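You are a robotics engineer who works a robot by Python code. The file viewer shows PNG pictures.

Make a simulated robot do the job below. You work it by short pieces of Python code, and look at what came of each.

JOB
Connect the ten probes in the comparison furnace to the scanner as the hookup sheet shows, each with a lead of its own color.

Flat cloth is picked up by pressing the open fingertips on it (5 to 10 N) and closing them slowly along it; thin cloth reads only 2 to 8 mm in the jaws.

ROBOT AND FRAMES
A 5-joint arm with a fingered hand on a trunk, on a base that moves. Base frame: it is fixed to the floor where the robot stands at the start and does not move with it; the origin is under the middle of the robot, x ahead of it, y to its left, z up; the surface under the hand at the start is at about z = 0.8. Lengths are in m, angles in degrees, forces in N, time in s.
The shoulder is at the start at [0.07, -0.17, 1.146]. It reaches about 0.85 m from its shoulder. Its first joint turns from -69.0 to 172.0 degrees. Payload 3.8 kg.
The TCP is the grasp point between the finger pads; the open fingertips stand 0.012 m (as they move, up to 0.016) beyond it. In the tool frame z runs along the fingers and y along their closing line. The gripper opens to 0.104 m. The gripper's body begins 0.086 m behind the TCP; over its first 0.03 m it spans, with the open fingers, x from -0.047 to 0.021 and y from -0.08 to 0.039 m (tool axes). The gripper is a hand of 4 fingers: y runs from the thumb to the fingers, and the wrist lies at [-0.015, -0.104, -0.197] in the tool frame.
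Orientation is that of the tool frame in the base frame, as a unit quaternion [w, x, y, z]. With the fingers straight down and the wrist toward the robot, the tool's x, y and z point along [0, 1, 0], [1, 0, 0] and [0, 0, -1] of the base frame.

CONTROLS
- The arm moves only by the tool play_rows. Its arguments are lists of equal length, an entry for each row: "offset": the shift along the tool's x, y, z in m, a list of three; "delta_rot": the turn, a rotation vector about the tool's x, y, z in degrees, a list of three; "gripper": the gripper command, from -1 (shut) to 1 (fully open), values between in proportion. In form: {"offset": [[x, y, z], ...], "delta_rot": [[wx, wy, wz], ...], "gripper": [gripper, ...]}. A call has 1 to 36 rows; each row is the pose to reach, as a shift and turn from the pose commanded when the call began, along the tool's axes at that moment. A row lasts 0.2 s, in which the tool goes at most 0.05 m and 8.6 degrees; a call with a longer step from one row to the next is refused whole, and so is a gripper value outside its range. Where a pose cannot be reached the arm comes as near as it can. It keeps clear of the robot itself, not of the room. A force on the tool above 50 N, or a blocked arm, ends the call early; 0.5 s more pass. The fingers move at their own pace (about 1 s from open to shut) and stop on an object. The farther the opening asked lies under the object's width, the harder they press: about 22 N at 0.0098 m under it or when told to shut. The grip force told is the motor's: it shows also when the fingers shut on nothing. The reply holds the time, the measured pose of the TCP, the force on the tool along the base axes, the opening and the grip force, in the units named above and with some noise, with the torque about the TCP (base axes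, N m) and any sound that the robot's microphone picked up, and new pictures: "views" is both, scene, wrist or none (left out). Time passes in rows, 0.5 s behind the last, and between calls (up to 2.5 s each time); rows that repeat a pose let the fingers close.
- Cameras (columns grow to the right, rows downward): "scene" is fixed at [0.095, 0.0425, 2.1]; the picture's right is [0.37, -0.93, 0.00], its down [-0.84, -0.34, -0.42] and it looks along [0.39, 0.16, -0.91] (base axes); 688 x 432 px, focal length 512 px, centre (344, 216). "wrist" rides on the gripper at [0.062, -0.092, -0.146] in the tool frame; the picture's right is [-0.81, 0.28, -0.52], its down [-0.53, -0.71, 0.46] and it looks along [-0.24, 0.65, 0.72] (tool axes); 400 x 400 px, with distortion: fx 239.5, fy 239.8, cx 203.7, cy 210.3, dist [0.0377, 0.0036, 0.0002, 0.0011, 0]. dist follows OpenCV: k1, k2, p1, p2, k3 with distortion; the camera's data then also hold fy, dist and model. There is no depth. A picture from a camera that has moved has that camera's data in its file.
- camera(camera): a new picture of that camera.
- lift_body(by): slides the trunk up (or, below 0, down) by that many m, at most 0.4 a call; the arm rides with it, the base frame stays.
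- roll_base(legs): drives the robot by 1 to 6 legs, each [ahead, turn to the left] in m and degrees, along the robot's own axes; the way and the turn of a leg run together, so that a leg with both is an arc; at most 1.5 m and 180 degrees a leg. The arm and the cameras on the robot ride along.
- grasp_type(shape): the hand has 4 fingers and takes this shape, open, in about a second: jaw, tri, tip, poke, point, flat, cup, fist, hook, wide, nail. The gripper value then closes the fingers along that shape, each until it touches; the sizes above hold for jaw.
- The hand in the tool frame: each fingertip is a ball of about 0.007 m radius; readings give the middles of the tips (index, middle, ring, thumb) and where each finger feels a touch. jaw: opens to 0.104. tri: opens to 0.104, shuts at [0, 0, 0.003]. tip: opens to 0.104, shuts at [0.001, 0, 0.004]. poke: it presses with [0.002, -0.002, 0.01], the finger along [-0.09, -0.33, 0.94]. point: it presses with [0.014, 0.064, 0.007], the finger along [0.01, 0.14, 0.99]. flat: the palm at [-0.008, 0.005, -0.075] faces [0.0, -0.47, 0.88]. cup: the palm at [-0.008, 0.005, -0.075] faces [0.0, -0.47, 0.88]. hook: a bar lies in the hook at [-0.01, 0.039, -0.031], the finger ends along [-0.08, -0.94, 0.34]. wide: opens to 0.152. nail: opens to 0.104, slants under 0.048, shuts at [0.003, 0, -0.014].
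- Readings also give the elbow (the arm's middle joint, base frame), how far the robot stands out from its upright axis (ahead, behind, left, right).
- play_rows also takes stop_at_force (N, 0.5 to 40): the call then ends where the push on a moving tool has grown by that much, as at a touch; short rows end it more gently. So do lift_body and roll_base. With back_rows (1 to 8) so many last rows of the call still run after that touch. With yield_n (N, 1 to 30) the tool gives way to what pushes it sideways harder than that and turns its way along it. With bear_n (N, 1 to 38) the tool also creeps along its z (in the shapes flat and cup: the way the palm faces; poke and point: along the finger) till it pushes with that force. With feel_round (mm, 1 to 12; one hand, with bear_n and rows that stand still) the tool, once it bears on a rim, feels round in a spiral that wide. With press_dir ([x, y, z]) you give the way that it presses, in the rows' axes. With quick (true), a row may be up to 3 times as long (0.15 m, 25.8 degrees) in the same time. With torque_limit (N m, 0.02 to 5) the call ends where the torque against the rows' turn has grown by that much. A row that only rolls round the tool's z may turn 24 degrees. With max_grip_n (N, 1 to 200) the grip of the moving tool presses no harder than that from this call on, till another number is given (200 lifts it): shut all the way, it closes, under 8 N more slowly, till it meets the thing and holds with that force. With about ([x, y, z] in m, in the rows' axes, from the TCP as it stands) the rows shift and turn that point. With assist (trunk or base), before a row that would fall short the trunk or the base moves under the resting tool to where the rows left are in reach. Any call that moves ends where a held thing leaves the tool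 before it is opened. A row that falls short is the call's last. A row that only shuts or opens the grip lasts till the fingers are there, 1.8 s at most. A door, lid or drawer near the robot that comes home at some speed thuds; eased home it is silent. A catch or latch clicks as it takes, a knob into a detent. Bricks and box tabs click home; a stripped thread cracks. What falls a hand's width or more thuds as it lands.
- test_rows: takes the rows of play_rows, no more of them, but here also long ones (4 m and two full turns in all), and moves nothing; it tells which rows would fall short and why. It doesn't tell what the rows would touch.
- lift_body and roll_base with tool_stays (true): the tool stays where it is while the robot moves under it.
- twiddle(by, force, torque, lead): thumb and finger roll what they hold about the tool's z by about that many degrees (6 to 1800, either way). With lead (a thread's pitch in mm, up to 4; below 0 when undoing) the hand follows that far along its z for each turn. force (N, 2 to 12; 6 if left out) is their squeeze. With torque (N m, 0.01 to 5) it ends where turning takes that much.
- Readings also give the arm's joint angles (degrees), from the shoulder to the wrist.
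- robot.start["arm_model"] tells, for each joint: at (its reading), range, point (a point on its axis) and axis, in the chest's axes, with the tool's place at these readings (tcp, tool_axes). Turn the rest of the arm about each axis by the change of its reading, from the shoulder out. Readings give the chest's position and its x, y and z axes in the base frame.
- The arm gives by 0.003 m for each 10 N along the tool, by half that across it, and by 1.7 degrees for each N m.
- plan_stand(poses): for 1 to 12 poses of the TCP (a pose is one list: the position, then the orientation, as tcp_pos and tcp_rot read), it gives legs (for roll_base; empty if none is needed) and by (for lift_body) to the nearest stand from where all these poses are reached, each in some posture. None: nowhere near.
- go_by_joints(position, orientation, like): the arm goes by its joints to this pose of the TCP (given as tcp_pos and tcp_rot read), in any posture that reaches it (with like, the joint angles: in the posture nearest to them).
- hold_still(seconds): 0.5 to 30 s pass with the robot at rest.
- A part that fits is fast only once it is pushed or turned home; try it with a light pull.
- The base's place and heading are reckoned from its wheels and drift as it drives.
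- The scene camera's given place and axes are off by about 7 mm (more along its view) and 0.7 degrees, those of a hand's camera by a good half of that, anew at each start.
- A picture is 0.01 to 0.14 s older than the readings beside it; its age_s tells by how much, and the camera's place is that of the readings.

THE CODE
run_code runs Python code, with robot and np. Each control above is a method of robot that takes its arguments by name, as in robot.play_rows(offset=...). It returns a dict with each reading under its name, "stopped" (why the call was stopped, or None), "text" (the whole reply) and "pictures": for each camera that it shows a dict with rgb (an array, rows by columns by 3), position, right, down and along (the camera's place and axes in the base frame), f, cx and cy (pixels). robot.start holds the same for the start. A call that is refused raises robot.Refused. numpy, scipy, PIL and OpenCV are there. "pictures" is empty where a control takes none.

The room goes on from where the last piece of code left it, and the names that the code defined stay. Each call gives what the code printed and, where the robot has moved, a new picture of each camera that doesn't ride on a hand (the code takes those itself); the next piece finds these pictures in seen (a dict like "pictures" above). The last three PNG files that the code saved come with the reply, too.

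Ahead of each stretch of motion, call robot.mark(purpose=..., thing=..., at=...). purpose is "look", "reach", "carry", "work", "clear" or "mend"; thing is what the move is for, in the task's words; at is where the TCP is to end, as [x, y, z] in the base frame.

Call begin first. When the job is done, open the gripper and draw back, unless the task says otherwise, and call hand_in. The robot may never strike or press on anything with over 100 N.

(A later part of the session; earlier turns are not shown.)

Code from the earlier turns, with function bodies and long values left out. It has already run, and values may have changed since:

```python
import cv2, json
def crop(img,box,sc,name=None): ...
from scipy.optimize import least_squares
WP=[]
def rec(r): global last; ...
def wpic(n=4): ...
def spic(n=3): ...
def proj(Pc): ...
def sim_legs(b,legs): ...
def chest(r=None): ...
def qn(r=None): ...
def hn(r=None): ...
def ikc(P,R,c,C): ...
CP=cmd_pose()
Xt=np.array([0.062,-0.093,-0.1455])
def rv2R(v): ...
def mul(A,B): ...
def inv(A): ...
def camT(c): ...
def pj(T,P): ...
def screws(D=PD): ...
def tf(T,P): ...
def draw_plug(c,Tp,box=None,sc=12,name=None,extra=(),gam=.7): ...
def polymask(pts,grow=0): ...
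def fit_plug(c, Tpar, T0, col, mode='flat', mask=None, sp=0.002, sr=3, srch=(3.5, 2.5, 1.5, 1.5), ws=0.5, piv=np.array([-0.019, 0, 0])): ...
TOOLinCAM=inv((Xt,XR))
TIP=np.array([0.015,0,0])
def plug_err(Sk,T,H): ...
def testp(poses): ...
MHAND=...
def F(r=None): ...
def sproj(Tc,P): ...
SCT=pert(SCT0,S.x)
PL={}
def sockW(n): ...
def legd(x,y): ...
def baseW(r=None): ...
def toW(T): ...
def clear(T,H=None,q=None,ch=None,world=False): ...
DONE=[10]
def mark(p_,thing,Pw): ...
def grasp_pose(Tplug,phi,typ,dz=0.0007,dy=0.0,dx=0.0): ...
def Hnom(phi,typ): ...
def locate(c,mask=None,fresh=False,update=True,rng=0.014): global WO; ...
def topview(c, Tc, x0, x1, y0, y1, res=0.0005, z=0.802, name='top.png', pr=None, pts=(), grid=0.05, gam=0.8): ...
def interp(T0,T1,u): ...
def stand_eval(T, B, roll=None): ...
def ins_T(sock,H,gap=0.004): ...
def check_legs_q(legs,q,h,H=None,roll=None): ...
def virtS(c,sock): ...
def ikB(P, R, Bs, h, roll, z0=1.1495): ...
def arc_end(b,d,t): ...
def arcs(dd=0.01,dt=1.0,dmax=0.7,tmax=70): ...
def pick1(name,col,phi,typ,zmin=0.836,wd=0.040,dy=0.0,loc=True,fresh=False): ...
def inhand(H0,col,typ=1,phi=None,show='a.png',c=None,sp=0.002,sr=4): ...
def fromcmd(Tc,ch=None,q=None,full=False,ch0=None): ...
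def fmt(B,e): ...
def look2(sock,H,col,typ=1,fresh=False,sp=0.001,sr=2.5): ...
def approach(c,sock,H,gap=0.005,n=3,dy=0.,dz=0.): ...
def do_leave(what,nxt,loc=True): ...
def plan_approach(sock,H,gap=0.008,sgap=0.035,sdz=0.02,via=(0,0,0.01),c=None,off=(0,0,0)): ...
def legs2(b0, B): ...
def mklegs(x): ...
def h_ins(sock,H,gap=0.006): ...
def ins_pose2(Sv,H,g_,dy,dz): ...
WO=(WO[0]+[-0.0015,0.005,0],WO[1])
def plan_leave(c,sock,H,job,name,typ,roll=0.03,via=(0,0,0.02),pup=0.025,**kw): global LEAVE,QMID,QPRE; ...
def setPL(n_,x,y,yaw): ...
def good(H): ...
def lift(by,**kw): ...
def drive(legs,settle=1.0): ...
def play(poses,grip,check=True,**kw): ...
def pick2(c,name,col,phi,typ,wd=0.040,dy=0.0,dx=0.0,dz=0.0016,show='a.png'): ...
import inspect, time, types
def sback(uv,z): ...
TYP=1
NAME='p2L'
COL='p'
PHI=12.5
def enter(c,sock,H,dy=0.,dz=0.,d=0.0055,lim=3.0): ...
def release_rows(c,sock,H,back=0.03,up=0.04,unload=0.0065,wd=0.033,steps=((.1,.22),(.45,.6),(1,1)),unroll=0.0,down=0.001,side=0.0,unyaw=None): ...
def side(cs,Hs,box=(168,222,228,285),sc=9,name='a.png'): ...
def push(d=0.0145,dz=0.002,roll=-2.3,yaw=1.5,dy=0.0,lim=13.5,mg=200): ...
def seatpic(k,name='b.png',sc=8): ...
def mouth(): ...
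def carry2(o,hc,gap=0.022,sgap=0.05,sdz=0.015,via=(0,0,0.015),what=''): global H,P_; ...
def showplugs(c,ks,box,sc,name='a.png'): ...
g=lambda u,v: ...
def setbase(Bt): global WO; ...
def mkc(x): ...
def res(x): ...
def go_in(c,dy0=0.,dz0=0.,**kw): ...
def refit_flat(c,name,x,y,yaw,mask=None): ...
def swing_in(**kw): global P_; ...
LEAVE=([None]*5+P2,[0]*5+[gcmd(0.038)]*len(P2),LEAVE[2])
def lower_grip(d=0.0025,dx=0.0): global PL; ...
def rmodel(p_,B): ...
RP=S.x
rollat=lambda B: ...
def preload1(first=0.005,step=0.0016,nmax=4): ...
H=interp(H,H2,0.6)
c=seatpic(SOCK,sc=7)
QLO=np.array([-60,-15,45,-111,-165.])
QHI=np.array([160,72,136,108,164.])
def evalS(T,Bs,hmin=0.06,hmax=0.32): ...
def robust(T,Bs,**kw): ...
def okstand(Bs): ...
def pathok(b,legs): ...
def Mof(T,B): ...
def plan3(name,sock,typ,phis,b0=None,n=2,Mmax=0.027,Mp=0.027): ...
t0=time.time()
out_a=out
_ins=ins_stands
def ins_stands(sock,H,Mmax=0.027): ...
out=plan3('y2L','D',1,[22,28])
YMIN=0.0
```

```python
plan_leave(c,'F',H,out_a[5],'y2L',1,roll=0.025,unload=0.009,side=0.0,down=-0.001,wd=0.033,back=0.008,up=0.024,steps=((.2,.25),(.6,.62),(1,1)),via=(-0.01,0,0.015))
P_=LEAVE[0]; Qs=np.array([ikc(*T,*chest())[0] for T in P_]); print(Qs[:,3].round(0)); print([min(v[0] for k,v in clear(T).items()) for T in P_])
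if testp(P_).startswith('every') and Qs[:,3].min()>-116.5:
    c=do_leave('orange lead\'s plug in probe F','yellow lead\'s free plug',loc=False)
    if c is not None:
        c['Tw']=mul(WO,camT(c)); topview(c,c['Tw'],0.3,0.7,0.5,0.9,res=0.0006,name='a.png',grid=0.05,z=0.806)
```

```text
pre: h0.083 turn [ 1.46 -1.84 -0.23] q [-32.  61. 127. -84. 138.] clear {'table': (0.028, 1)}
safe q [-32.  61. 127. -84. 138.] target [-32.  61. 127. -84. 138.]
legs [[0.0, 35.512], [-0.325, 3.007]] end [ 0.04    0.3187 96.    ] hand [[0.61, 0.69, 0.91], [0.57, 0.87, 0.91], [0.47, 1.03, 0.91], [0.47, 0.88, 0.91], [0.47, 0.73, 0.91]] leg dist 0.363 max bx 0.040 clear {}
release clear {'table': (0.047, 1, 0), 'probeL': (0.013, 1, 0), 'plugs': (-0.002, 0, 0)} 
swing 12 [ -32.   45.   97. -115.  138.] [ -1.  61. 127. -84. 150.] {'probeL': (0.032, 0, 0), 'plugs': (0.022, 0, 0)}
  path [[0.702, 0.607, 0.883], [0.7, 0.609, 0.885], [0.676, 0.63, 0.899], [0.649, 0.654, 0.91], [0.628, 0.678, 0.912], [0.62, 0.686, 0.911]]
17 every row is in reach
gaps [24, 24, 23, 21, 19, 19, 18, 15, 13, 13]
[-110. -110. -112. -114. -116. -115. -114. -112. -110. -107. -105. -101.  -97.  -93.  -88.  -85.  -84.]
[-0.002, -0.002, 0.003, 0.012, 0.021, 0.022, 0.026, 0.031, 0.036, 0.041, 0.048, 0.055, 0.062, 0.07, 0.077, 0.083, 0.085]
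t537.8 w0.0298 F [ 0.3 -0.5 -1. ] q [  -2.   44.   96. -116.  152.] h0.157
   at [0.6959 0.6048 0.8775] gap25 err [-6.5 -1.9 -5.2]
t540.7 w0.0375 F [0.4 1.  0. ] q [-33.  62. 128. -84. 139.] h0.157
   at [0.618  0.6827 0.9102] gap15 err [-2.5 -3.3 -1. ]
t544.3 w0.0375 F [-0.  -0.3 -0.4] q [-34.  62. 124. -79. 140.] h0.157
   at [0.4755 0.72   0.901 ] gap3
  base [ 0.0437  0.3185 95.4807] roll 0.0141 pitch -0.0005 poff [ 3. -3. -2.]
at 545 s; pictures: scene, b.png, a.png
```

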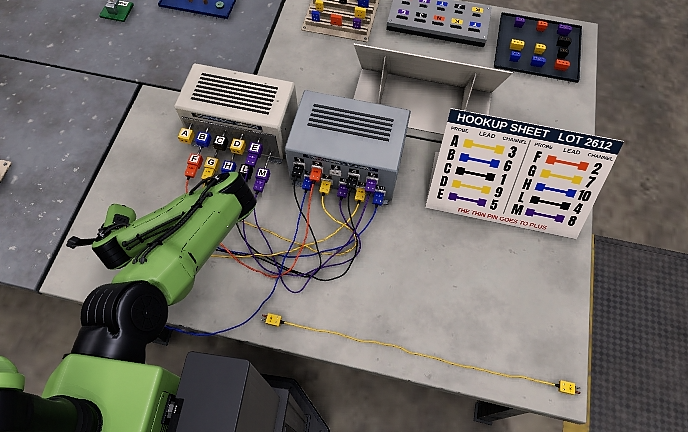

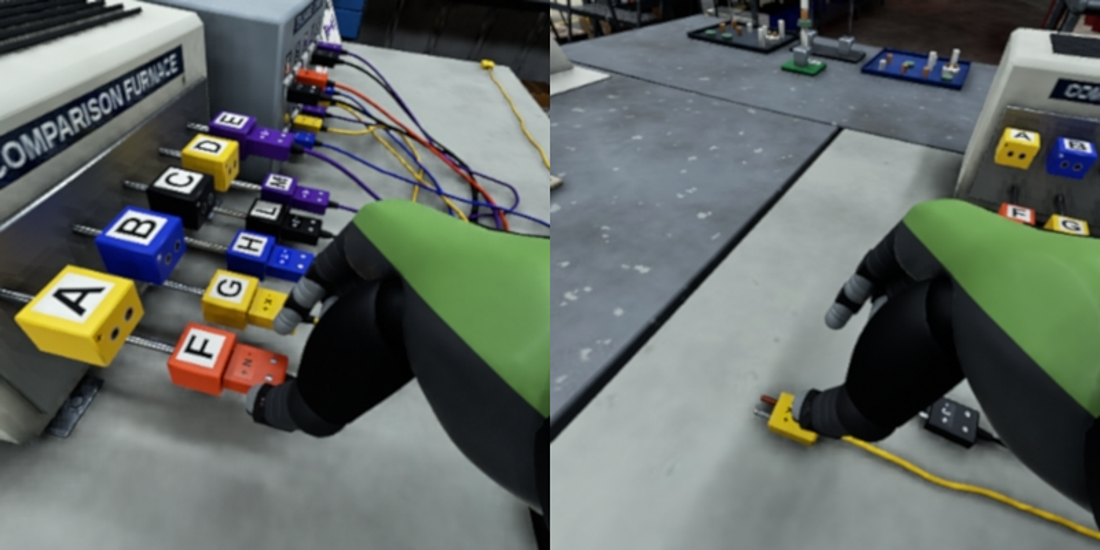

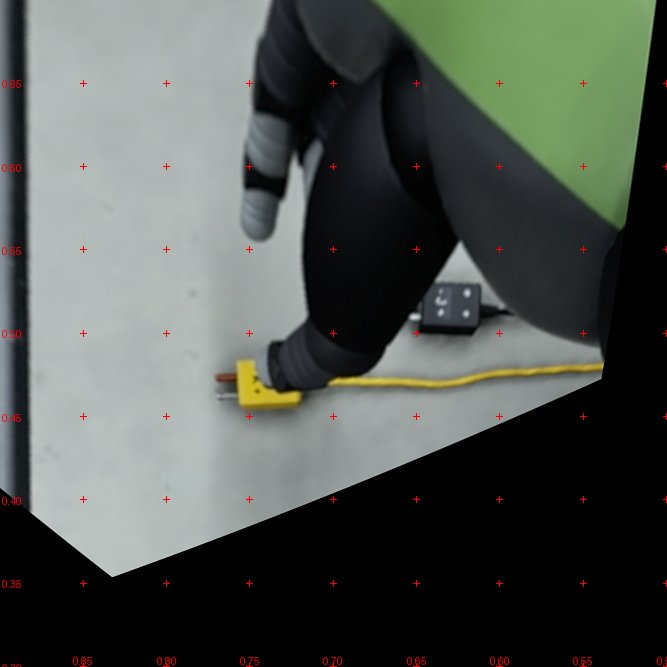

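```python
setPL('k2L',0.514,0.630,88); setPL('y2L',0.468,0.738,91)
c=pick1(NAME,COL,PHI,TYP,wd=0.038,loc=False)
```

```text
h exact [(np.float64(0.078), array([-25. ,  52.5, 121.8, -85.7, 132.2]))] by -0.064
t546.6 w0.0375 F [ 0.  -0.5  0.9] q [-34.  62. 124. -79. 140.] h0.093
   at [0.4732 0.7189 0.838 ] gap5 err [-2.3 -1.1  0.6]
y2L score 0.70 mid [0.4691 0.739  0.8064] yaw 94.0 moved [1.1 1.  0. ] {'n': 48, 'ns': 1, 'rms': 0.43}
to go [ -4.6  10.9 -22.5] [-1.41  1.35 -2.17] off-square [-0.32  0.56  0.11] M3 {'table': (0.004, 0)}
at 547 s; pictures: scene, a.png
```

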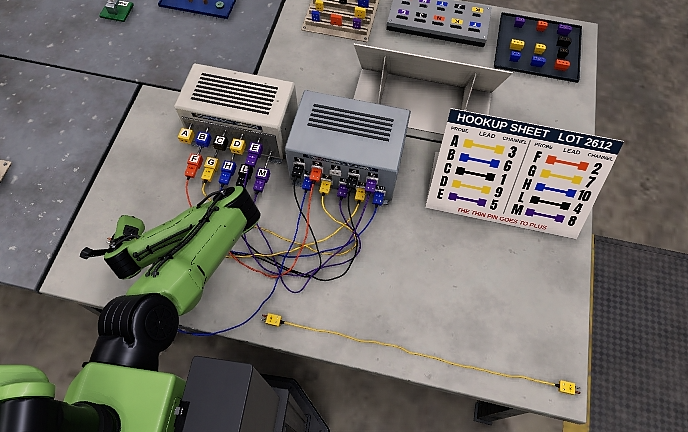

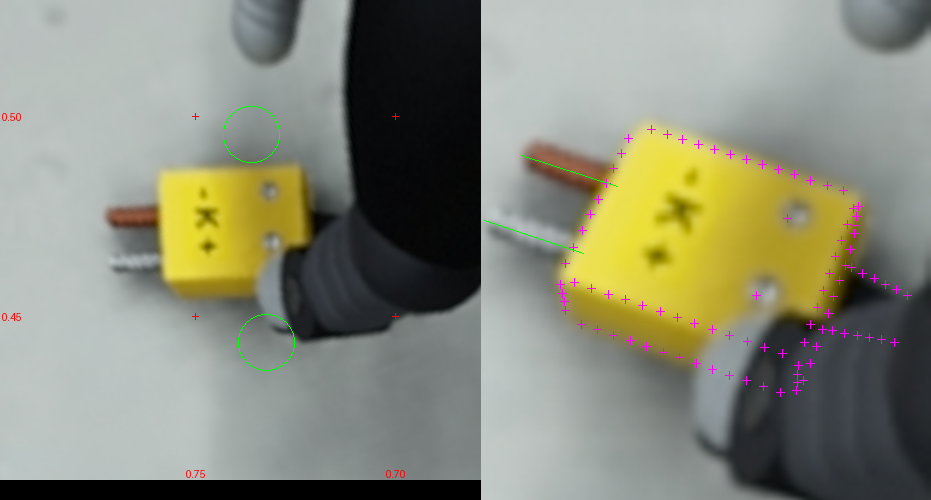

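```python
H=pick2(c,NAME,COL,PHI,TYP,wd=0.038,dz=0.0009,dx=-0.0005)
if H is not None:
    CG=WP[-1]; Hf=H; print(good(H),(tf(inv(H),np.array(last['fingertips'])[[0,3]])*1e3).round(1).tolist()); H2=inhand(H,COL,TYP,c=CG,sp=0.003,sr=2,show='b.png')
```

```text
t549.4 w0.0257 F [-0.1  0.   2. ] q [-27.  53. 119. -79. 132.] h0.093
   at [0.471  0.7291 0.8145] gap4 err [-1.  -4.4 -0.6]
grip 16.9
{'n': 33, 'ns': 2, 'rms': 0.37} tool z 0.8142 in-hand offset [1.5 0.4 0.3] rot [-0.6  -0.23 -0.83]
True [[-23.7, -17.7, 6.4], [-24.5, 18.2, 6.6]]
in-hand offset [0.6 2.3 3.7] rot [-1.03 -0.49 -0.78] {'n': 32, 'ns': 2, 'rms': 0.28} tips in plug frame [[-22.8, -19.5, 2.8], [-23.6, 16.4, 3.3]]
at 549 s; pictures: scene, a.png, b.png
```

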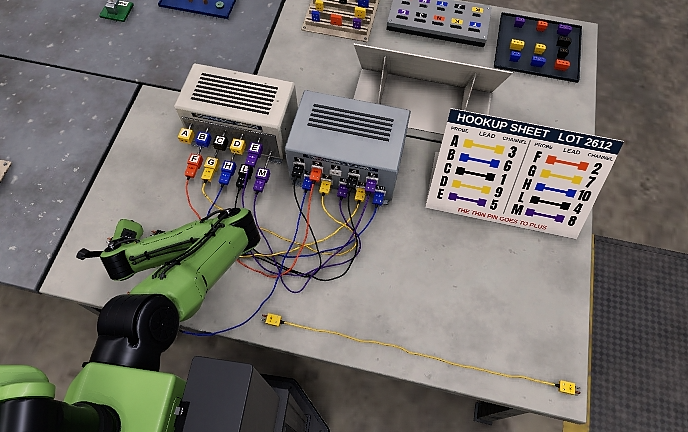

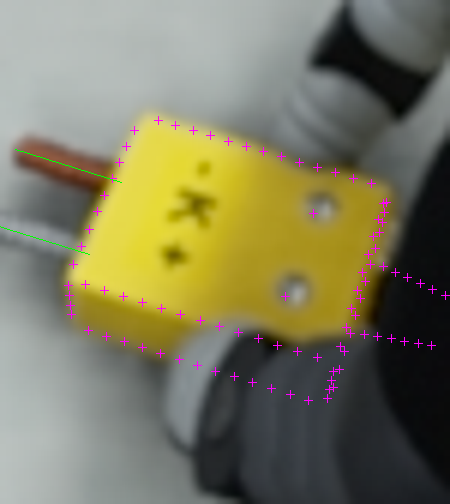

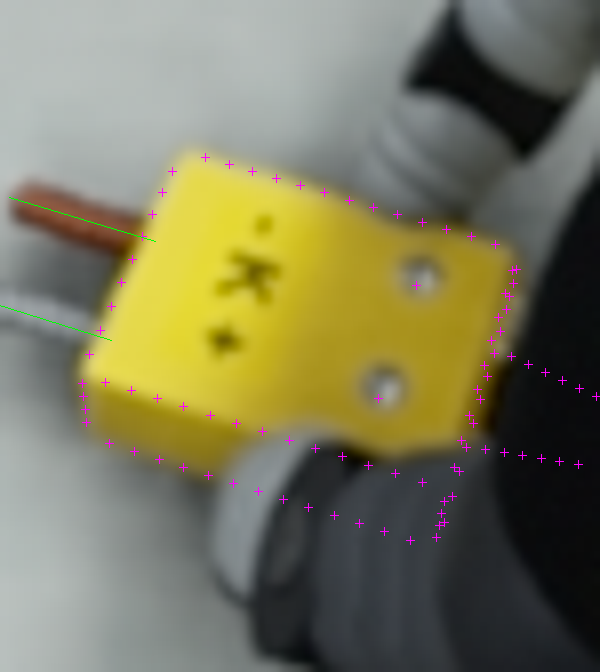

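```python
def keep_depth(H2,Href,pv=np.array([-.012,0,0.])):
    a=tf(H2,pv)-Xt; b=tf(Href,pv)-Xt; return (H2[0]+a*(np.linalg.norm(b)/np.linalg.norm(a)-1),H2[1])
H=keep_depth(H2,interp(Hf,H2,0.42)); SOCK='D'
def ins_arcs(sock,H,n=4,Mmax=0.026,dmax=0.5):
    b0=baseW(); D,T_,cs=arcs(0.01,1.0,dmax,70); Bs=arc_end(b0,D,T_); k=okstand(Bs); D,T_,cs,Bs=D[k],T_[k],cs[k],Bs[k]; Ti=ins_T(sock,H,-0.008)
    h,Q,ok,dh=robust(Ti,Bs); cs=cs+dh*150+np.clip(62-Q[:,2],0,None)*.3; o2=[]
    for i in sorted(np.nonzero(ok)[0],key=lambda i:cs[i])[:300]:
        if any(abs(D[i]-o[0][0])<0.035 and abs(T_[i]-o[0][1])<2.5 for o in o2) or not pathok(b0,[[D[i],T_[i]]]): continue
        e=Mof(Ti,Bs[i])
        if e and e['M']<Mmax:
            print(len(o2),'c%.0f'%cs[i],np.round([D[i],T_[i]],2),fmt(Bs[i],e),'roll %.3f dh %.3f'%(rollat(Bs[i]),dh[i])); o2.append(([float(D[i]),float(T_[i])],Bs[i],e['h']))
            if len(o2)>=n: break
    return o2
o2=ins_arcs(SOCK,H)
```

```text
0 c19 [  0. -19.] [0.04, 0.32, 76.48] h0.282 M21 q[9, 40, 61, -97, 159] Dx-0.4 Sl-1.1 roll 0.025 dh 0.021
1 c19 [  0.04 -21.  ] [0.05, 0.36, 74.48] h0.305 M24 q[5, 39, 62, -93, 160] Dx-0.3 Sl-1.2 roll 0.025 dh 0.019
2 c20 [ -0.04 -17.  ] [0.04, 0.28, 78.48] h0.253 M16 q[13, 41, 61, -101, 158] Dx-0.5 Sl-1.0 roll 0.025 dh 0.026
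3 c20 [  0. -22.] [0.04, 0.32, 73.48] h0.221 M17 q[11, 42, 73, -108, 155] Dx-0.2 Sl-0.9 roll 0.027 dh 0.032
at 549 s; pictures: none, as the robot has not moved
```

```python
mark('carry','yellow lead\'s plug to probe D',ins_T(SOCK,H,0.007)[0]); check_legs_q([[0,-21]],qn(),hn()+0.08,H,roll=0.025)
r=lift(0.08); print('grip',r['finger_force'])
if not r['stopped']:
    r=drive([[0,-21]]); print('grip',r['finger_force'])
    c,H2=look2(SOCK,H,COL,TYP,fresh=True); side([CG,c],[H,H],box=(140,215,230,290),sc=7); crop(c['rgb'],(0,0,400,400),2,'b.png'); hi=h_ins(SOCK,H)
```

```text
legs [[0, -21]] end [ 0.0437  0.3185 74.4807] hand [[0.49, 0.73, 0.89], [0.56, 0.65, 0.89], [0.61, 0.55, 0.89]] leg dist 0.570 max bx 0.044 clear {'plugs': (0.056, 0)}
t550.9 w0.0235 F [-0.4  0.3 -0.2] q [-27.  53. 119. -79. 132.] h0.173
   at [0.4717 0.7289 0.8923] gap4 err [ 0.7 -0.3 -2.2]
grip 8.0
t552.6 w0.0235 F [-0.3  0.2  0.2] q [-27.  53. 121. -81. 132.] h0.173
   at [0.5943 0.5466 0.8977] gap8
  base [ 0.0394  0.3194 75.0807] roll 0.0236 pitch 0.0001 poff [ 4. -5.  1.]
grip 8.5
coarse [ 1. -3.  0.] 16.6
{'ne': 221, 'holes': ['A+', 'A-', 'D+', 'D-'], 'mad': 0.2, 'shift': array([-0.1, -0.7,  5.8]), 'rot': array([0.15, 1.77, 0.06]), 'sd': array([0.15, 0.31, 0.78])}
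  WO change at hand [ 0.9 -3.7  5.8] yaw 0.06
in-hand offset [0.6 1.7 1.4] rot [-0.26 -1.35  0.19] {'n': 32, 'ns': 2, 'rms': 0.41} tips in plug frame [[-22.8, -18.9, 2.6], [-23.9, 17.5, 5.2]]
old H pins [-161.5  104.5   -8.3] rot [ 0.99  1.11 72.78]
new H pins [-162.6  104.5   -8. ] rot [ 2.22  0.86 73.72]
square at end [-1.98 -1.1  -0.45] h [np.float64(-0.113), np.float64(0.214)] now 0.173
ins [0.04, 0.32, 75.14] h0.255 M8 q[9, 40, 68, -103, 158] Dx-0.2 Sl-1.0
at 554 s; pictures: scene, a.png, b.png
```

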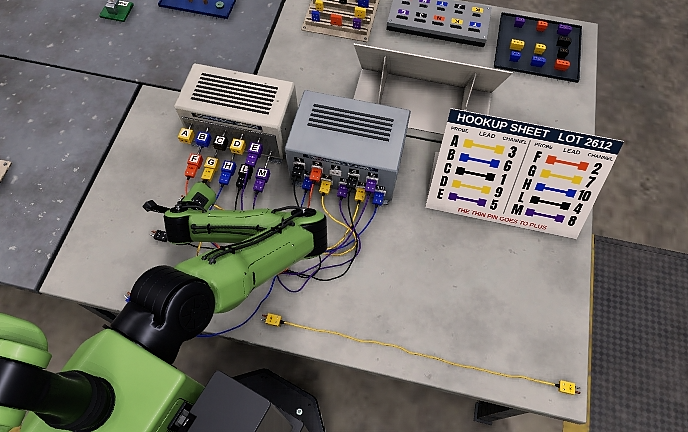

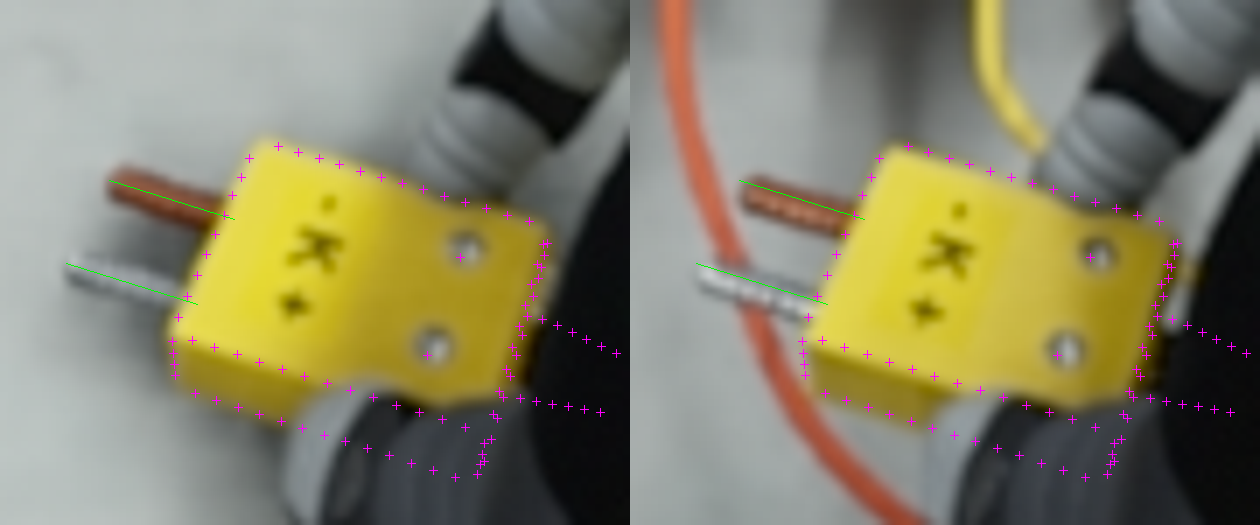

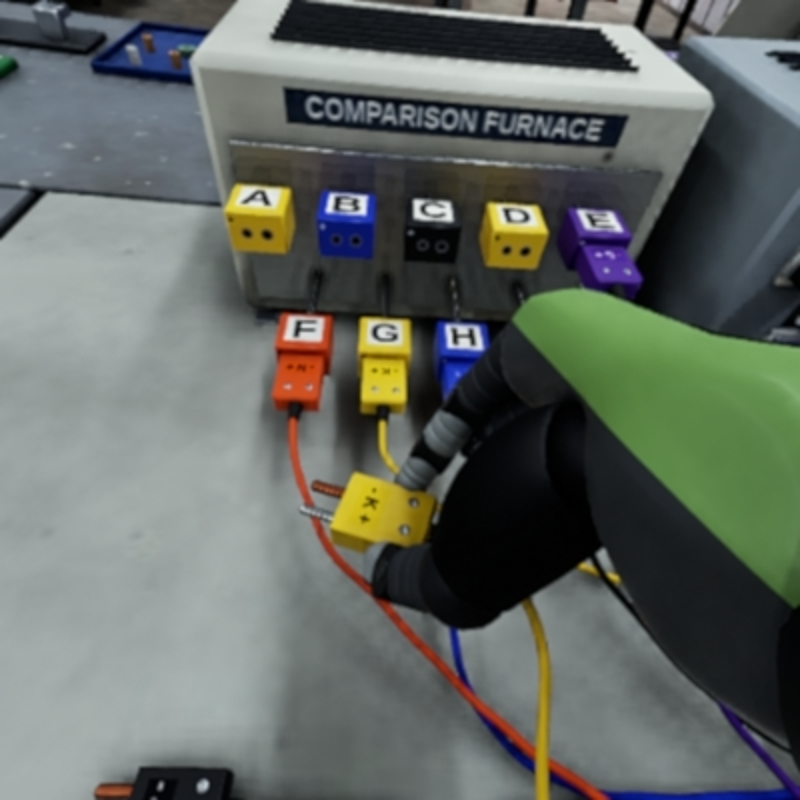

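```python
H=keep_depth(H2,H); r=lift(0.25-hn()); c=wpic(6); locate(c,MHAND); locate(c,MHAND); showplugs(c,('F','G','H','E'),(100,60,400,330),3)
hi=h_ins(SOCK,H); P_=plan_approach(SOCK,H,gap=0.012,sgap=0.035,sdz=0.012,via=(0,0,0.0),c=c)
```

```text
t555.1 w0.0235 F [-0.   1.   0.1] q [-27.  53. 121. -82. 132.] h0.250
   at [0.5967 0.5432 0.9756] gap10 err [1.5 0.3 0.9]
{'ne': 169, 'holes': ['A+', 'A-'], 'mad': 0.22, 'shift': array([0.9, 1.2, 3.4]), 'rot': array([ 0.15,  1.16, -0.28]), 'sd': array([0.52, 0.56, 1.09])}
  WO change at hand [0.9 1.2 3.4] yaw -0.28
{'ne': 169, 'holes': ['A+', 'A-'], 'mad': 0.21, 'shift': array([0.3, 0.4, 3.9]), 'rot': array([ 0.09,  1.34, -0.09]), 'sd': array([0.47, 0.43, 1.02])}
  WO change at hand [0.3 0.4 3.9] yaw -0.09
ins [0.04, 0.32, 74.77] h0.255 M8 q[10, 40, 67, -104, 157] Dx-0.3 Sl-1.0
rows 15 [ -26.   39.   73. -113.  132.] [  8.  52. 121. -83. 161.] end rot [1.   0.76 0.07] {'probeU': (0.016, 13, 14), 'probeL': (0.047, 0, 14), 'plugs': (0.01, 0, 14)} gaps [10, 11, 13, 13, 13, 12, 10, 10, 12]
  path [[0.602, 0.546, 0.975], [0.624, 0.532, 0.963], [0.647, 0.516, 0.949], [0.672, 0.499, 0.936], [0.691, 0.481, 0.926], [0.717, 0.479, 0.914]] every row is in reach
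at 555 s; pictures: scene, a.png
```

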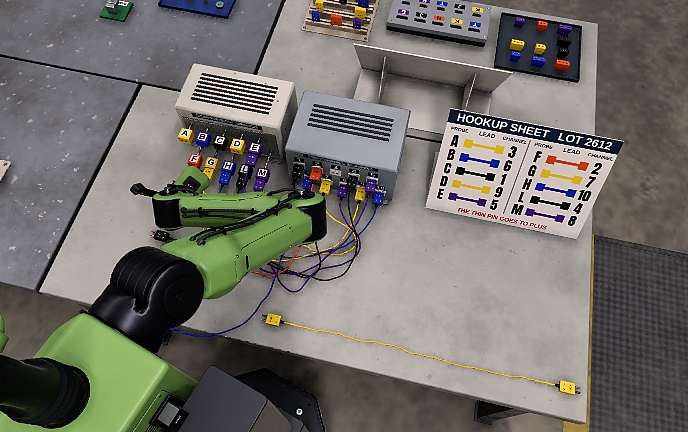

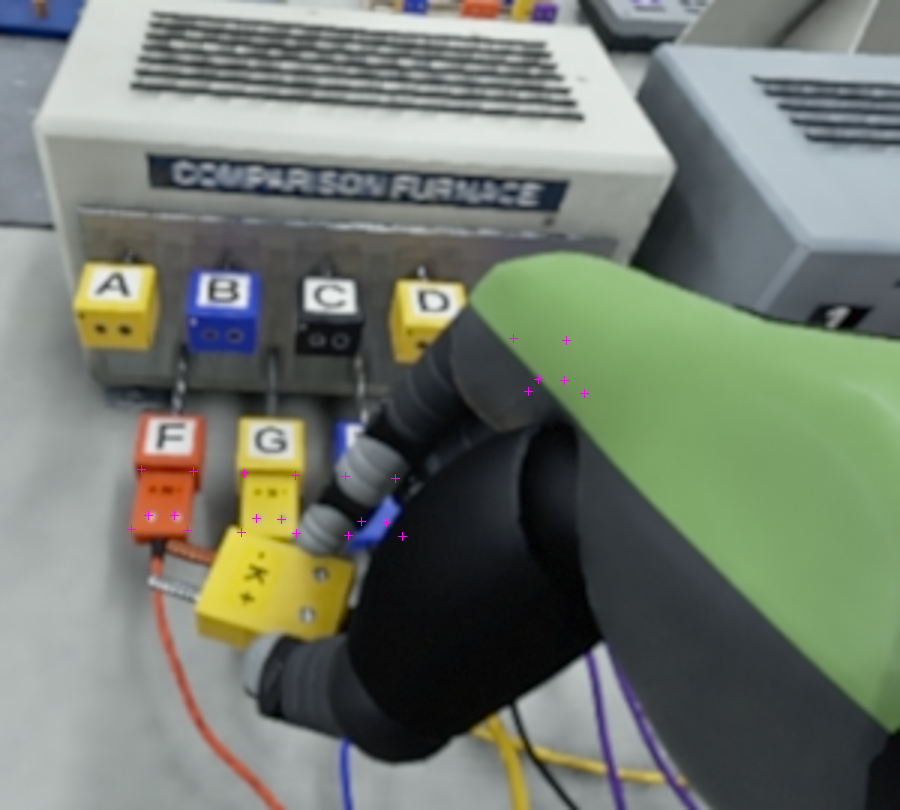

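```python
r=play(P_,-1); print('grip',r['finger_force']); c,H2=look2(SOCK,H,COL,TYP,fresh=True); H2=keep_depth(H2,H); print(plug_err(sockW(SOCK),mul(c['Tw'],TOOLinCAM),H2)); side([CG,c],[H2,H2],box=(140,215,230,290),sc=7,name='b.png')
```

```text
t558.7 w0.0234 F [-0.2 -0.7 -0.6] q [   8.   39.   73. -107.  160.] h0.250
   at [0.7099 0.4823 0.9084] gap11 err [-6.6  2.9 -5.7]
grip 8.0
coarse [-2.  0.  0.] 11.6
{'ne': 281, 'holes': ['D+', 'D-'], 'mad': 0.31, 'shift': array([-0.4, -0.3, -0.6]), 'rot': array([ 0.06, -0.04,  0.27]), 'sd': array([0.08, 0.07, 0.16])}
  WO change at hand [-2.4 -0.3 -0.6] yaw 0.27
in-hand offset [0.7 4.2 4.9] rot [-0.56 -4.44 -0.4 ] {'n': 33, 'ns': 1, 'rms': 0.31} tips in plug frame [[-23.1, -20.9, 1.3], [-24.4, 14.5, 1.5]]
old H pins [-18.2   6.4  -2.8] rot [ 1.73 -0.51  0.54]
new H pins [-18.2   8.5   2.7] rot [ 1.43 -3.59 -0.1 ]
square at end [-0.9  -0.5  -0.15] h [np.float64(-0.12), np.float64(0.26)] now 0.250
(array([-0.0176,  0.0065, -0.0015]), array([ 1.43, -3.59, -0.1 ]))
at 559 s; pictures: scene, a.png, b.png
```

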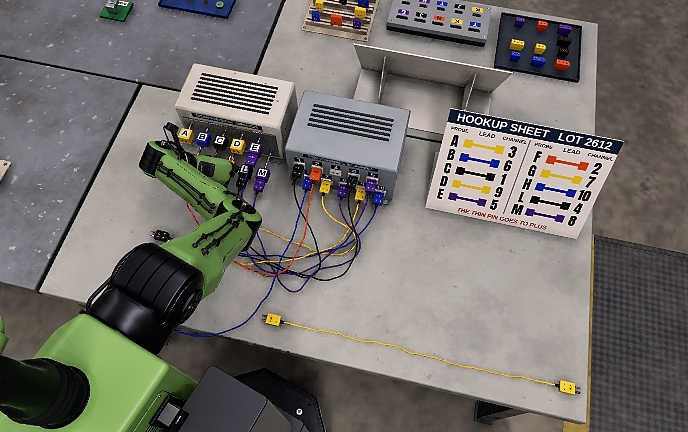

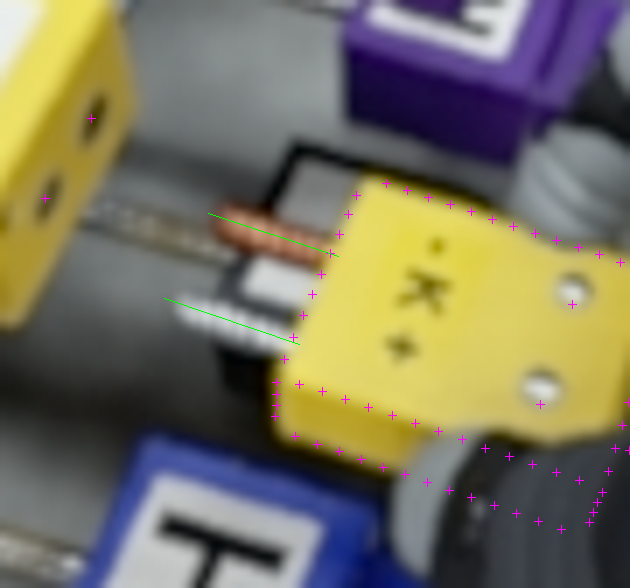

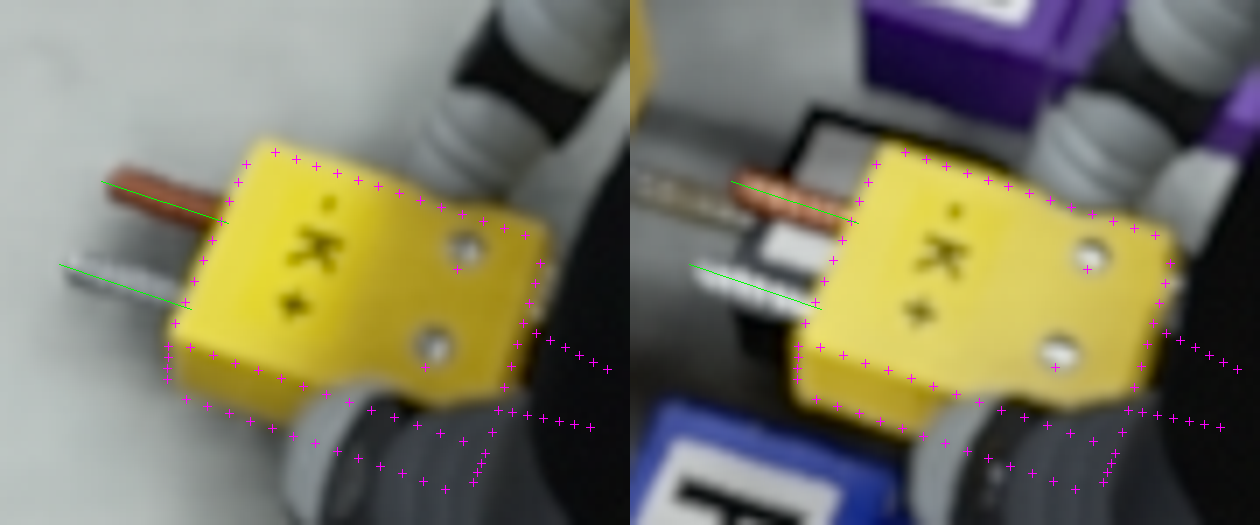

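```python
def track(Hg,cg,c,show='b.png'):
    Tp=mul(TOOLinCAM,Hg); mk=polymask(proj(tf(Tp,[[-.002,.0100,.00635],[-.002,-.0105,.00635],[-.0305,-.0105,.00635],[-.0305,.0085,.00635]]))) if TYP==1 else polymask(proj(tf(Tp,[[-.002,-.002,.00635],[-.002,.0105,.00635],[-.031,.0095,.00635],[-.031,-.0095,.00635]])))
    def prep(c_):
        g_=np.asarray(c_['rgb'],np.float32); g_=g_[...,{'y':1,'r':0,'b':0,'p':1,'k':1}[COL]]; return cv2.GaussianBlur(g_,(0,0),.7)-cv2.GaussianBlur(g_,(0,0),2.5)
    a,b=prep(cg),prep(c); P3=[[-.009,0,.00635]]; obs=[]
    lab=tf(Tp,[[-.009,0,.00635]]); uv0=proj(lab)[0]
    m2=polymask(proj(tf(Tp,[[-.003,.0095,.00635],[-.003,-.0095,.00635],[-.016,-.0095,.00635],[-.016,.0095,.00635]])))
    W_=np.eye(2,3,dtype=np.float32); cc,W_=cv2.findTransformECC(a,b,W_,cv2.MOTION_TRANSLATION,(3,100,1e-6),m2.astype(np.uint8),1)
    obs.append(([-.009,0,.00635],uv0+W_[:,2],.15)); print('label shift',W_[:,2].round(2),'cc %.2f'%cc)
    # screws: centroid of what is not plug-coloured
    def cen(c_,uv):
        g_=np.asarray(c_['rgb'],float); sat=(g_.max(-1)-g_.min(-1))/(g_.max(-1)+10); w_=(g_.mean(-1) if COL=='k' else -sat)
        for i in range(4):
            Y,X=np.mgrid[int(uv[1])-5:int(uv[1])+7,int(uv[0])-5:int(uv[0])+7]; r_=np.hypot(X-uv[0],Y-uv[1]); v=w_[Y,X]; v=np.clip(v-np.median(v[(r_>3.3)&(r_<5)]),0,None)*(r_<3.8); uv=np.array([(v*X).sum(),(v*Y).sum()])/v.sum()
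        return uv
    for P in screws():
        u0=proj(tf(Tp,[P]))[0]; ua=cen(cg,u0); ub=cen(c,ua+W_[:,2]); obs.append((P,u0+ub-ua,.25)); print('screw shift',(ub-ua).round(2))
    f0=np.array(cg['read']['fingertips'])[[0,3]].mean(0); f1=np.array(last['fingertips'])[[0,3]].mean(0); pv=tf(inv(Hg),f0); d0=Hg[1].T@(f1-f0); print('tips moved',(d0*1e3).round(1))
    def mk_(x): R=Hg[1]@rv2R(x[3:]); return tf(Hg,pv)+Hg[1]@x[:3]-R@pv,R
    S=least_squares(lambda x:np.r_[np.concatenate([(proj(tf(mul(TOOLinCAM,mk_(x)),[P]))[0]-uv)/sg for P,uv,sg in obs]),(x[:3]-.5*d0)/.0007,x[3:]/np.radians([2,2.5,4])],np.zeros(6),x_scale=1e-3)
    Hn=mk_(S.x); print('moved',(S.x[:3]*1e3).round(1),np.degrees(S.x[3:]).round(1),'tips',((tf(Hn,TIP)-tf(Hg,TIP))@Hg[1]*1e3).round(1))
    if show: side([cg,c],[Hg,Hn],box=(140,215,230,290),sc=7,name=show)
    return Hn
Hg,_=fit_plug(CG,TOOLinCAM,Hf,COL,'free',MHAND,sp=0.003,sr=2,srch=(4.5,3,1.5,1.5)); Hg=keep_depth(Hg,interp(Hf,Hg,0.42))
H=track(Hg,CG,c); print(plug_err(sockW(SOCK),mul(c['Tw'],TOOLinCAM),H))
```

```text
label shift [-0.56  1.19] cc 0.94
screw shift [-0.62  1.21]
screw shift [-0.81  1.14]
tips moved [-0.6  0.3 -0.8]
moved [ 0.2  0.6 -0.8] [ 0.  -0.3  0.3] tips [ 0.2  0.8 -0.6]
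(array([-0.0176,  0.0063, -0.0035]), array([ 0.96,  0.08, -0.16]))
at 559 s; pictures: b.png
```

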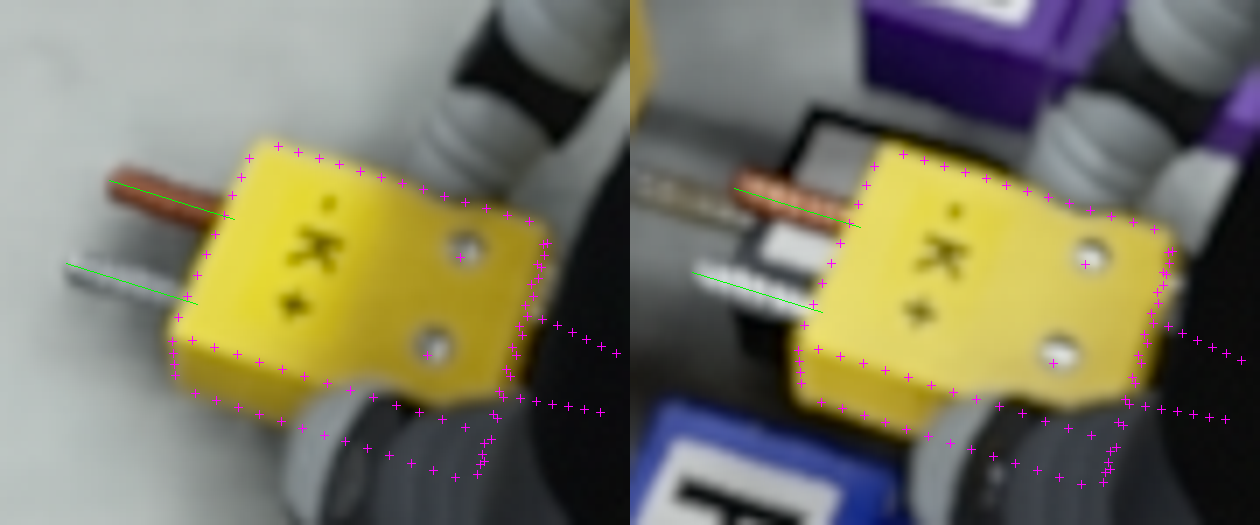

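```python
def look3(show='a.png'):
    global H
    c=wpic(8); locate(c,MHAND); H=track(Hg,CG,c,show=None); Tc=c['Tw']; S=sockW(SOCK); e=plug_err(S,mul(Tc,TOOLinCAM),H); print('pins',(e[0]*1e3).round(1),'rot',e[1])
    Tp=mul(TOOLinCAM,H); ctr=proj(tf(Tp,[0.0,0,0])); box=(int(ctr[0])-45,int(ctr[1])-42,int(ctr[0])+45,int(ctr[1])+42)
    draw_plug(c,Tp,box=box,sc=8,name=show,extra=list(pj(Tc,[S[0]+[0,s_*.00555,0] for s_ in(1,-1)]))); return c
r=approach(c,SOCK,H,gap=0.0035,n=4); c=look3()
```

```text
{'probeU': (0.004, 13, 3), 'probeL': (0.049, 0, 0), 'plugs': (0.007, 0, 3)}
t560.1 w0.0234 F [-0.6  0.2  0.1] q [   8.   40.   71. -105.  158.] h0.250
   at [0.7227 0.4774 0.9127] gap10 err [-5.4  1.4 -6.4]
{'ne': 249, 'holes': [], 'mad': 0.3, 'shift': array([-0.4, -0.8, -1.3]), 'rot': array([ 0.17,  0.02, -0.01]), 'sd': array([0.06, 0.05, 0.14])}
  WO change at hand [-0.4 -0.8 -1.3] yaw -0.01
label shift [-0.54  1.16] cc 0.95
screw shift [-0.65  1.16]
screw shift [-0.87  1.14]
tips moved [-0.6  0.3 -0.8]
moved [ 0.2  0.6 -0.8] [ 0.1 -0.2  0.2] tips [ 0.3  0.7 -0.7]
pins [-2.7  1.   0.5] rot [0.3  0.02 0.3 ]
at 560 s; pictures: scene, a.png
```

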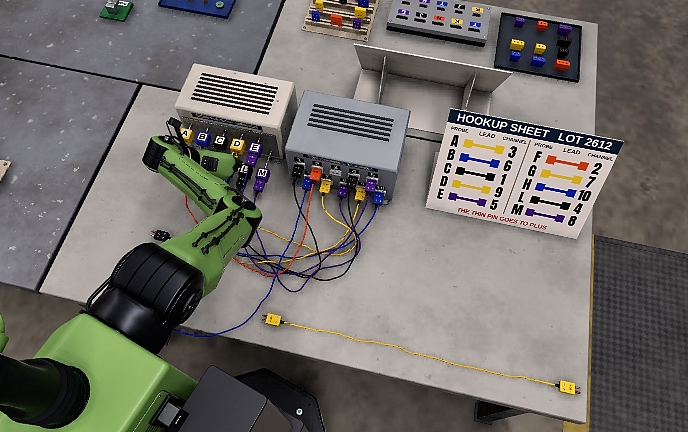

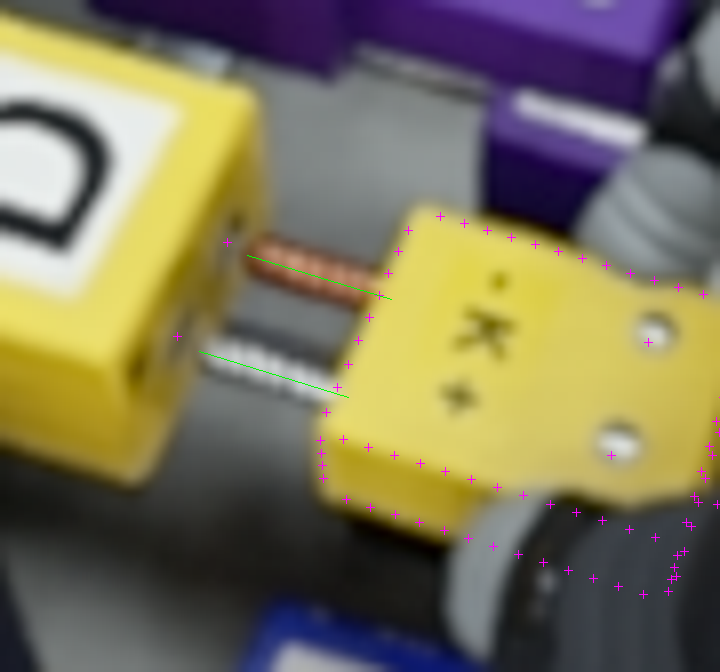

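```python
mark('work','yellow lead\'s plug into probe D',ins_T(SOCK,H,-0.015)[0])
def enter1(c,dy=0.,dz=0.,d=0.0042):
    Sv=virtS(c,SOCK); g0=-plug_err(Sv,fromcmd(CP),H)[0][0]; ga=min(g0-0.0005,0.002)
    P_=[ins_pose2(Sv,H,g_,dy,dz) for g_ in np.r_[ga,np.linspace(ga,-d,5)[1:]]]; r=play(P_,-1); c=look3(); e=plug_err(sockW(SOCK),mul(c['Tw'],TOOLinCAM),H)[0]
    return c,(e[0]>0.0018 and -F()[0]<3.2)
c,ok=enter1(c,dy=-0.0002,dz=0.0002); print(ok)
if ok: r=preload1(first=0.0068); mouth(); c=seatpic(SOCK,sc=7)
```

```text
t561.4 w0.0233 F [-1.5 -0.5 -0.4] q [  10.   40.   69. -104.  158.] h0.250
   at [0.7289 0.4756 0.9145] gap9 err [-5.6  1.6 -4.2]
{'ne': 249, 'holes': [], 'mad': 0.28, 'shift': array([ 0.2,  0.3, -2.2]), 'rot': array([ 0.14, -0.18,  0.02]), 'sd': array([0.06, 0.05, 0.15])}
  WO change at hand [ 0.2  0.3 -2.2] yaw 0.02
label shift [-0.18  1.05] cc 0.97
screw shift [-0.65  1.04]
screw shift [-0.25  1.22]
tips moved [ 0.2  0.6 -0.5]
moved [ 0.   0.6 -0.6] [ 0.3  1.4 -1.2] tips [-0.1 -0.1 -1.6]
pins [ 3.5 -0.  -0. ] rot [ 0.48  1.53 -1.14]
True
t562.6 w0.0227 F [-5.3 -1.9 -1. ] q [  11.   40.   67. -104.  157.] h0.250
   at [0.7351 0.477  0.914 ] gap12 err [-6.3  1.2 -5.4]
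   grip 22.2 [-0.01, 0.01, -0.19]
   on plug F [5.3 2.  1. ] M [-0.01  0.07  0.13]
{'ne': 234, 'holes': [], 'mad': 0.32, 'shift': array([-0.1,  0.1, -0.8]), 'rot': array([ 0.38, -0.22,  0.22]), 'sd': array([0.06, 0.05, 0.14])}
  WO change at hand [-0.1  0.1 -0.8] yaw 0.22
tool-based pins [ 8.6  0.2 -0.2] [ 0.74  1.83 -1.25]
at 563 s; pictures: scene, a.png, b.png
```

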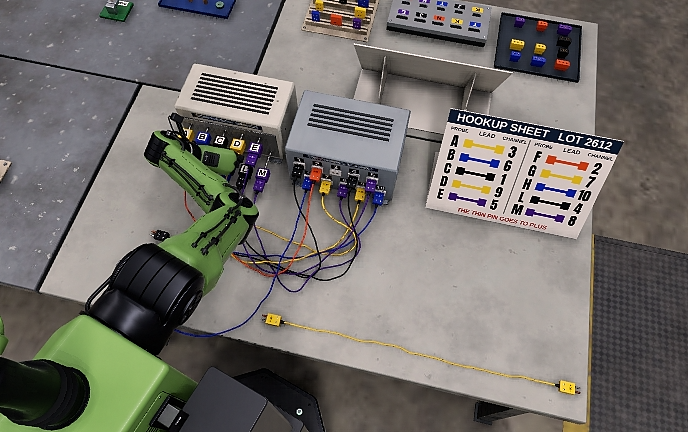

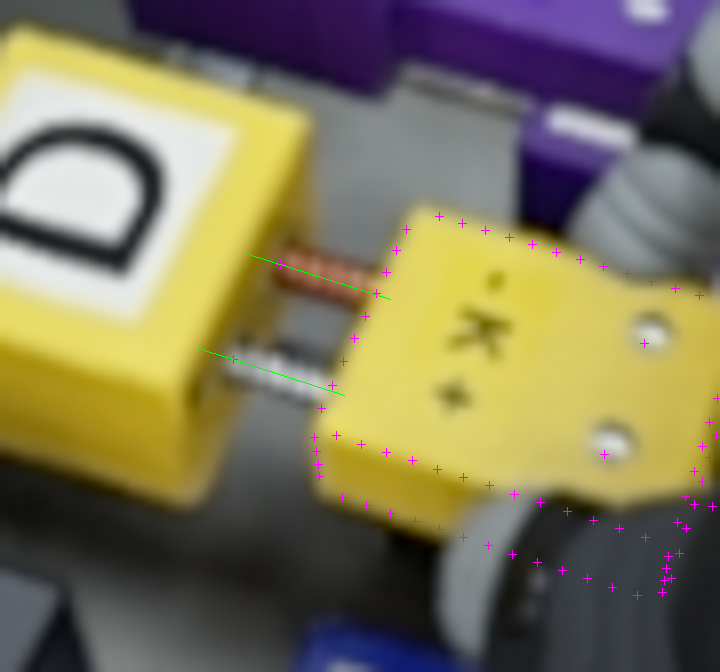

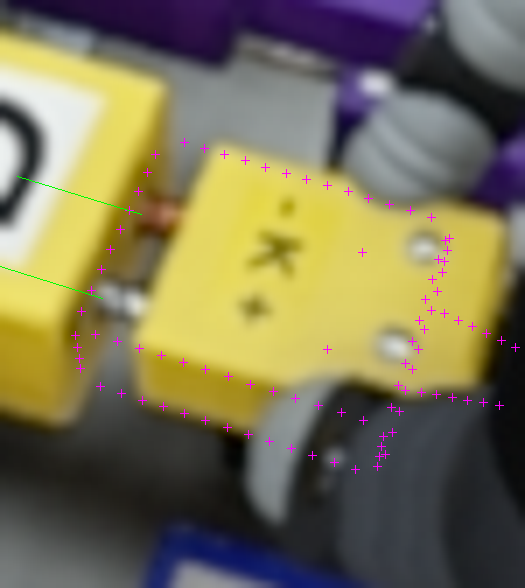

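```python
print(last['fingertips'][0],last['fingertips'][3])
r=push(d=0.0145,dz=0.0,roll=0,yaw=-3,dy=0.003,lim=14.5); mouth(); c=seatpic(SOCK,sc=7)
```

```text
[0.0011, 0.0169, 0.0043] [0.0007, -0.017, 0.0016]
gaps 11
t564.5 w0.0224 F [-13.3  -9.6  -1.6] q [  17.   40.   58. -102.  154.] h0.250 HEARD snap
   at [0.7483 0.4808 0.9149] gap15 err [-8.1  3.4 -4.9]
   grip 21.5 torque [-0.05  0.07 -0.26] [0.002, 0.0206, 0.0041] [-0.005, -0.0131, 0.0009]
   on plug F [13.2  9.8  1.6] M [-0.03  0.07  0.07]
{'ne': 228, 'holes': [], 'mad': 0.3, 'shift': array([ 0.5,  0.1, -1. ]), 'rot': array([ 0.26, -0.26, -0.05]), 'sd': array([0.07, 0.05, 0.13])}
  WO change at hand [ 0.5  0.1 -1. ] yaw -0.05
tool-based pins [22.2  2.5 -0.8] [ 0.72  4.44 -4.29]
at 565 s; pictures: scene, b.png
```

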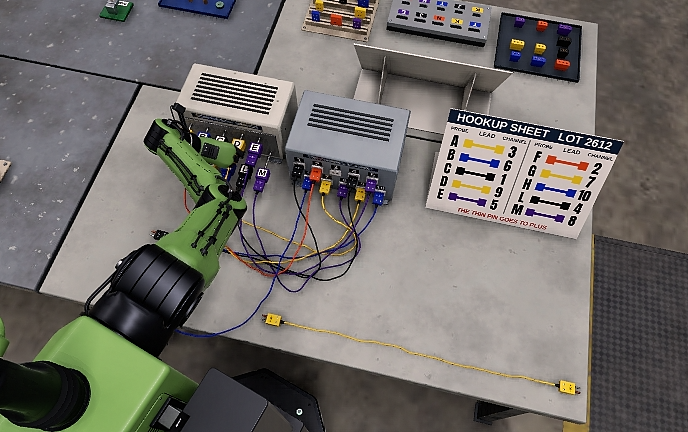

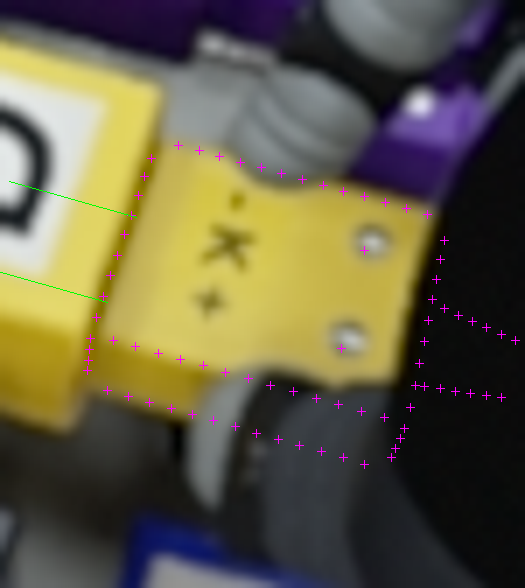

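```python
DONE.append('D'); s=spic(6); topview(s,SCT,0.25,0.75,0.3,0.85,res=0.0007,pr=sproj,name='a.png',grid=0.05,z=0.806)
out=plan3('k2L','C',1,[22,28])
```

```text
0 c41 phi22 [[0.05, 3.6]] [0.05, 0.36, 79.5] h0.058 M15 q[-30, 52, 135, -91, 122] Dx2.2 Sl-1.8 
      arc [  0.07 -12.  ] [0.07, 0.43, 67.5] h0.245 M6 q[9, 39, 75, -109, 151] Dx-0.2 Sl-0.9 roll 0.020
1 c43 phi22 [[0.07, 8.07]] [0.05, 0.38, 84.0] h0.073 M9 q[-48, 69, 136, -85, 148] Dx1.7 Sl-1.9 
      arc [  0.07 -18.  ] [0.07, 0.45, 66.0] h0.249 M7 q[7, 39, 77, -108, 150] Dx-0.2 Sl-0.9 roll 0.021
2 c40 phi28 [[-0.03, 14.2]] [0.04, 0.29, 90.0] h0.085 M10 q[-39, 63, 125, -80, 146] Dx1.4 Sl-1.8 
      arc [  0.04 -12.  ] [0.04, 0.33, 78.0] h0.220 M13 q[14, 43, 66, -108, 157] Dx-0.5 Sl-0.9 roll 0.026
3 c42 phi28 [[-0.06, 11.32]] [0.03, 0.26, 87.0] h0.073 M15 q[-23, 52, 123, -84, 126] Dx1.7 Sl-1.6 
      arc [ 0.07 -9.  ] [0.04, 0.33, 78.0] h0.220 M13 q[14, 43, 66, -108, 157] Dx-0.5 Sl-0.9 roll 0.026
at 565 s; pictures: a.png
```

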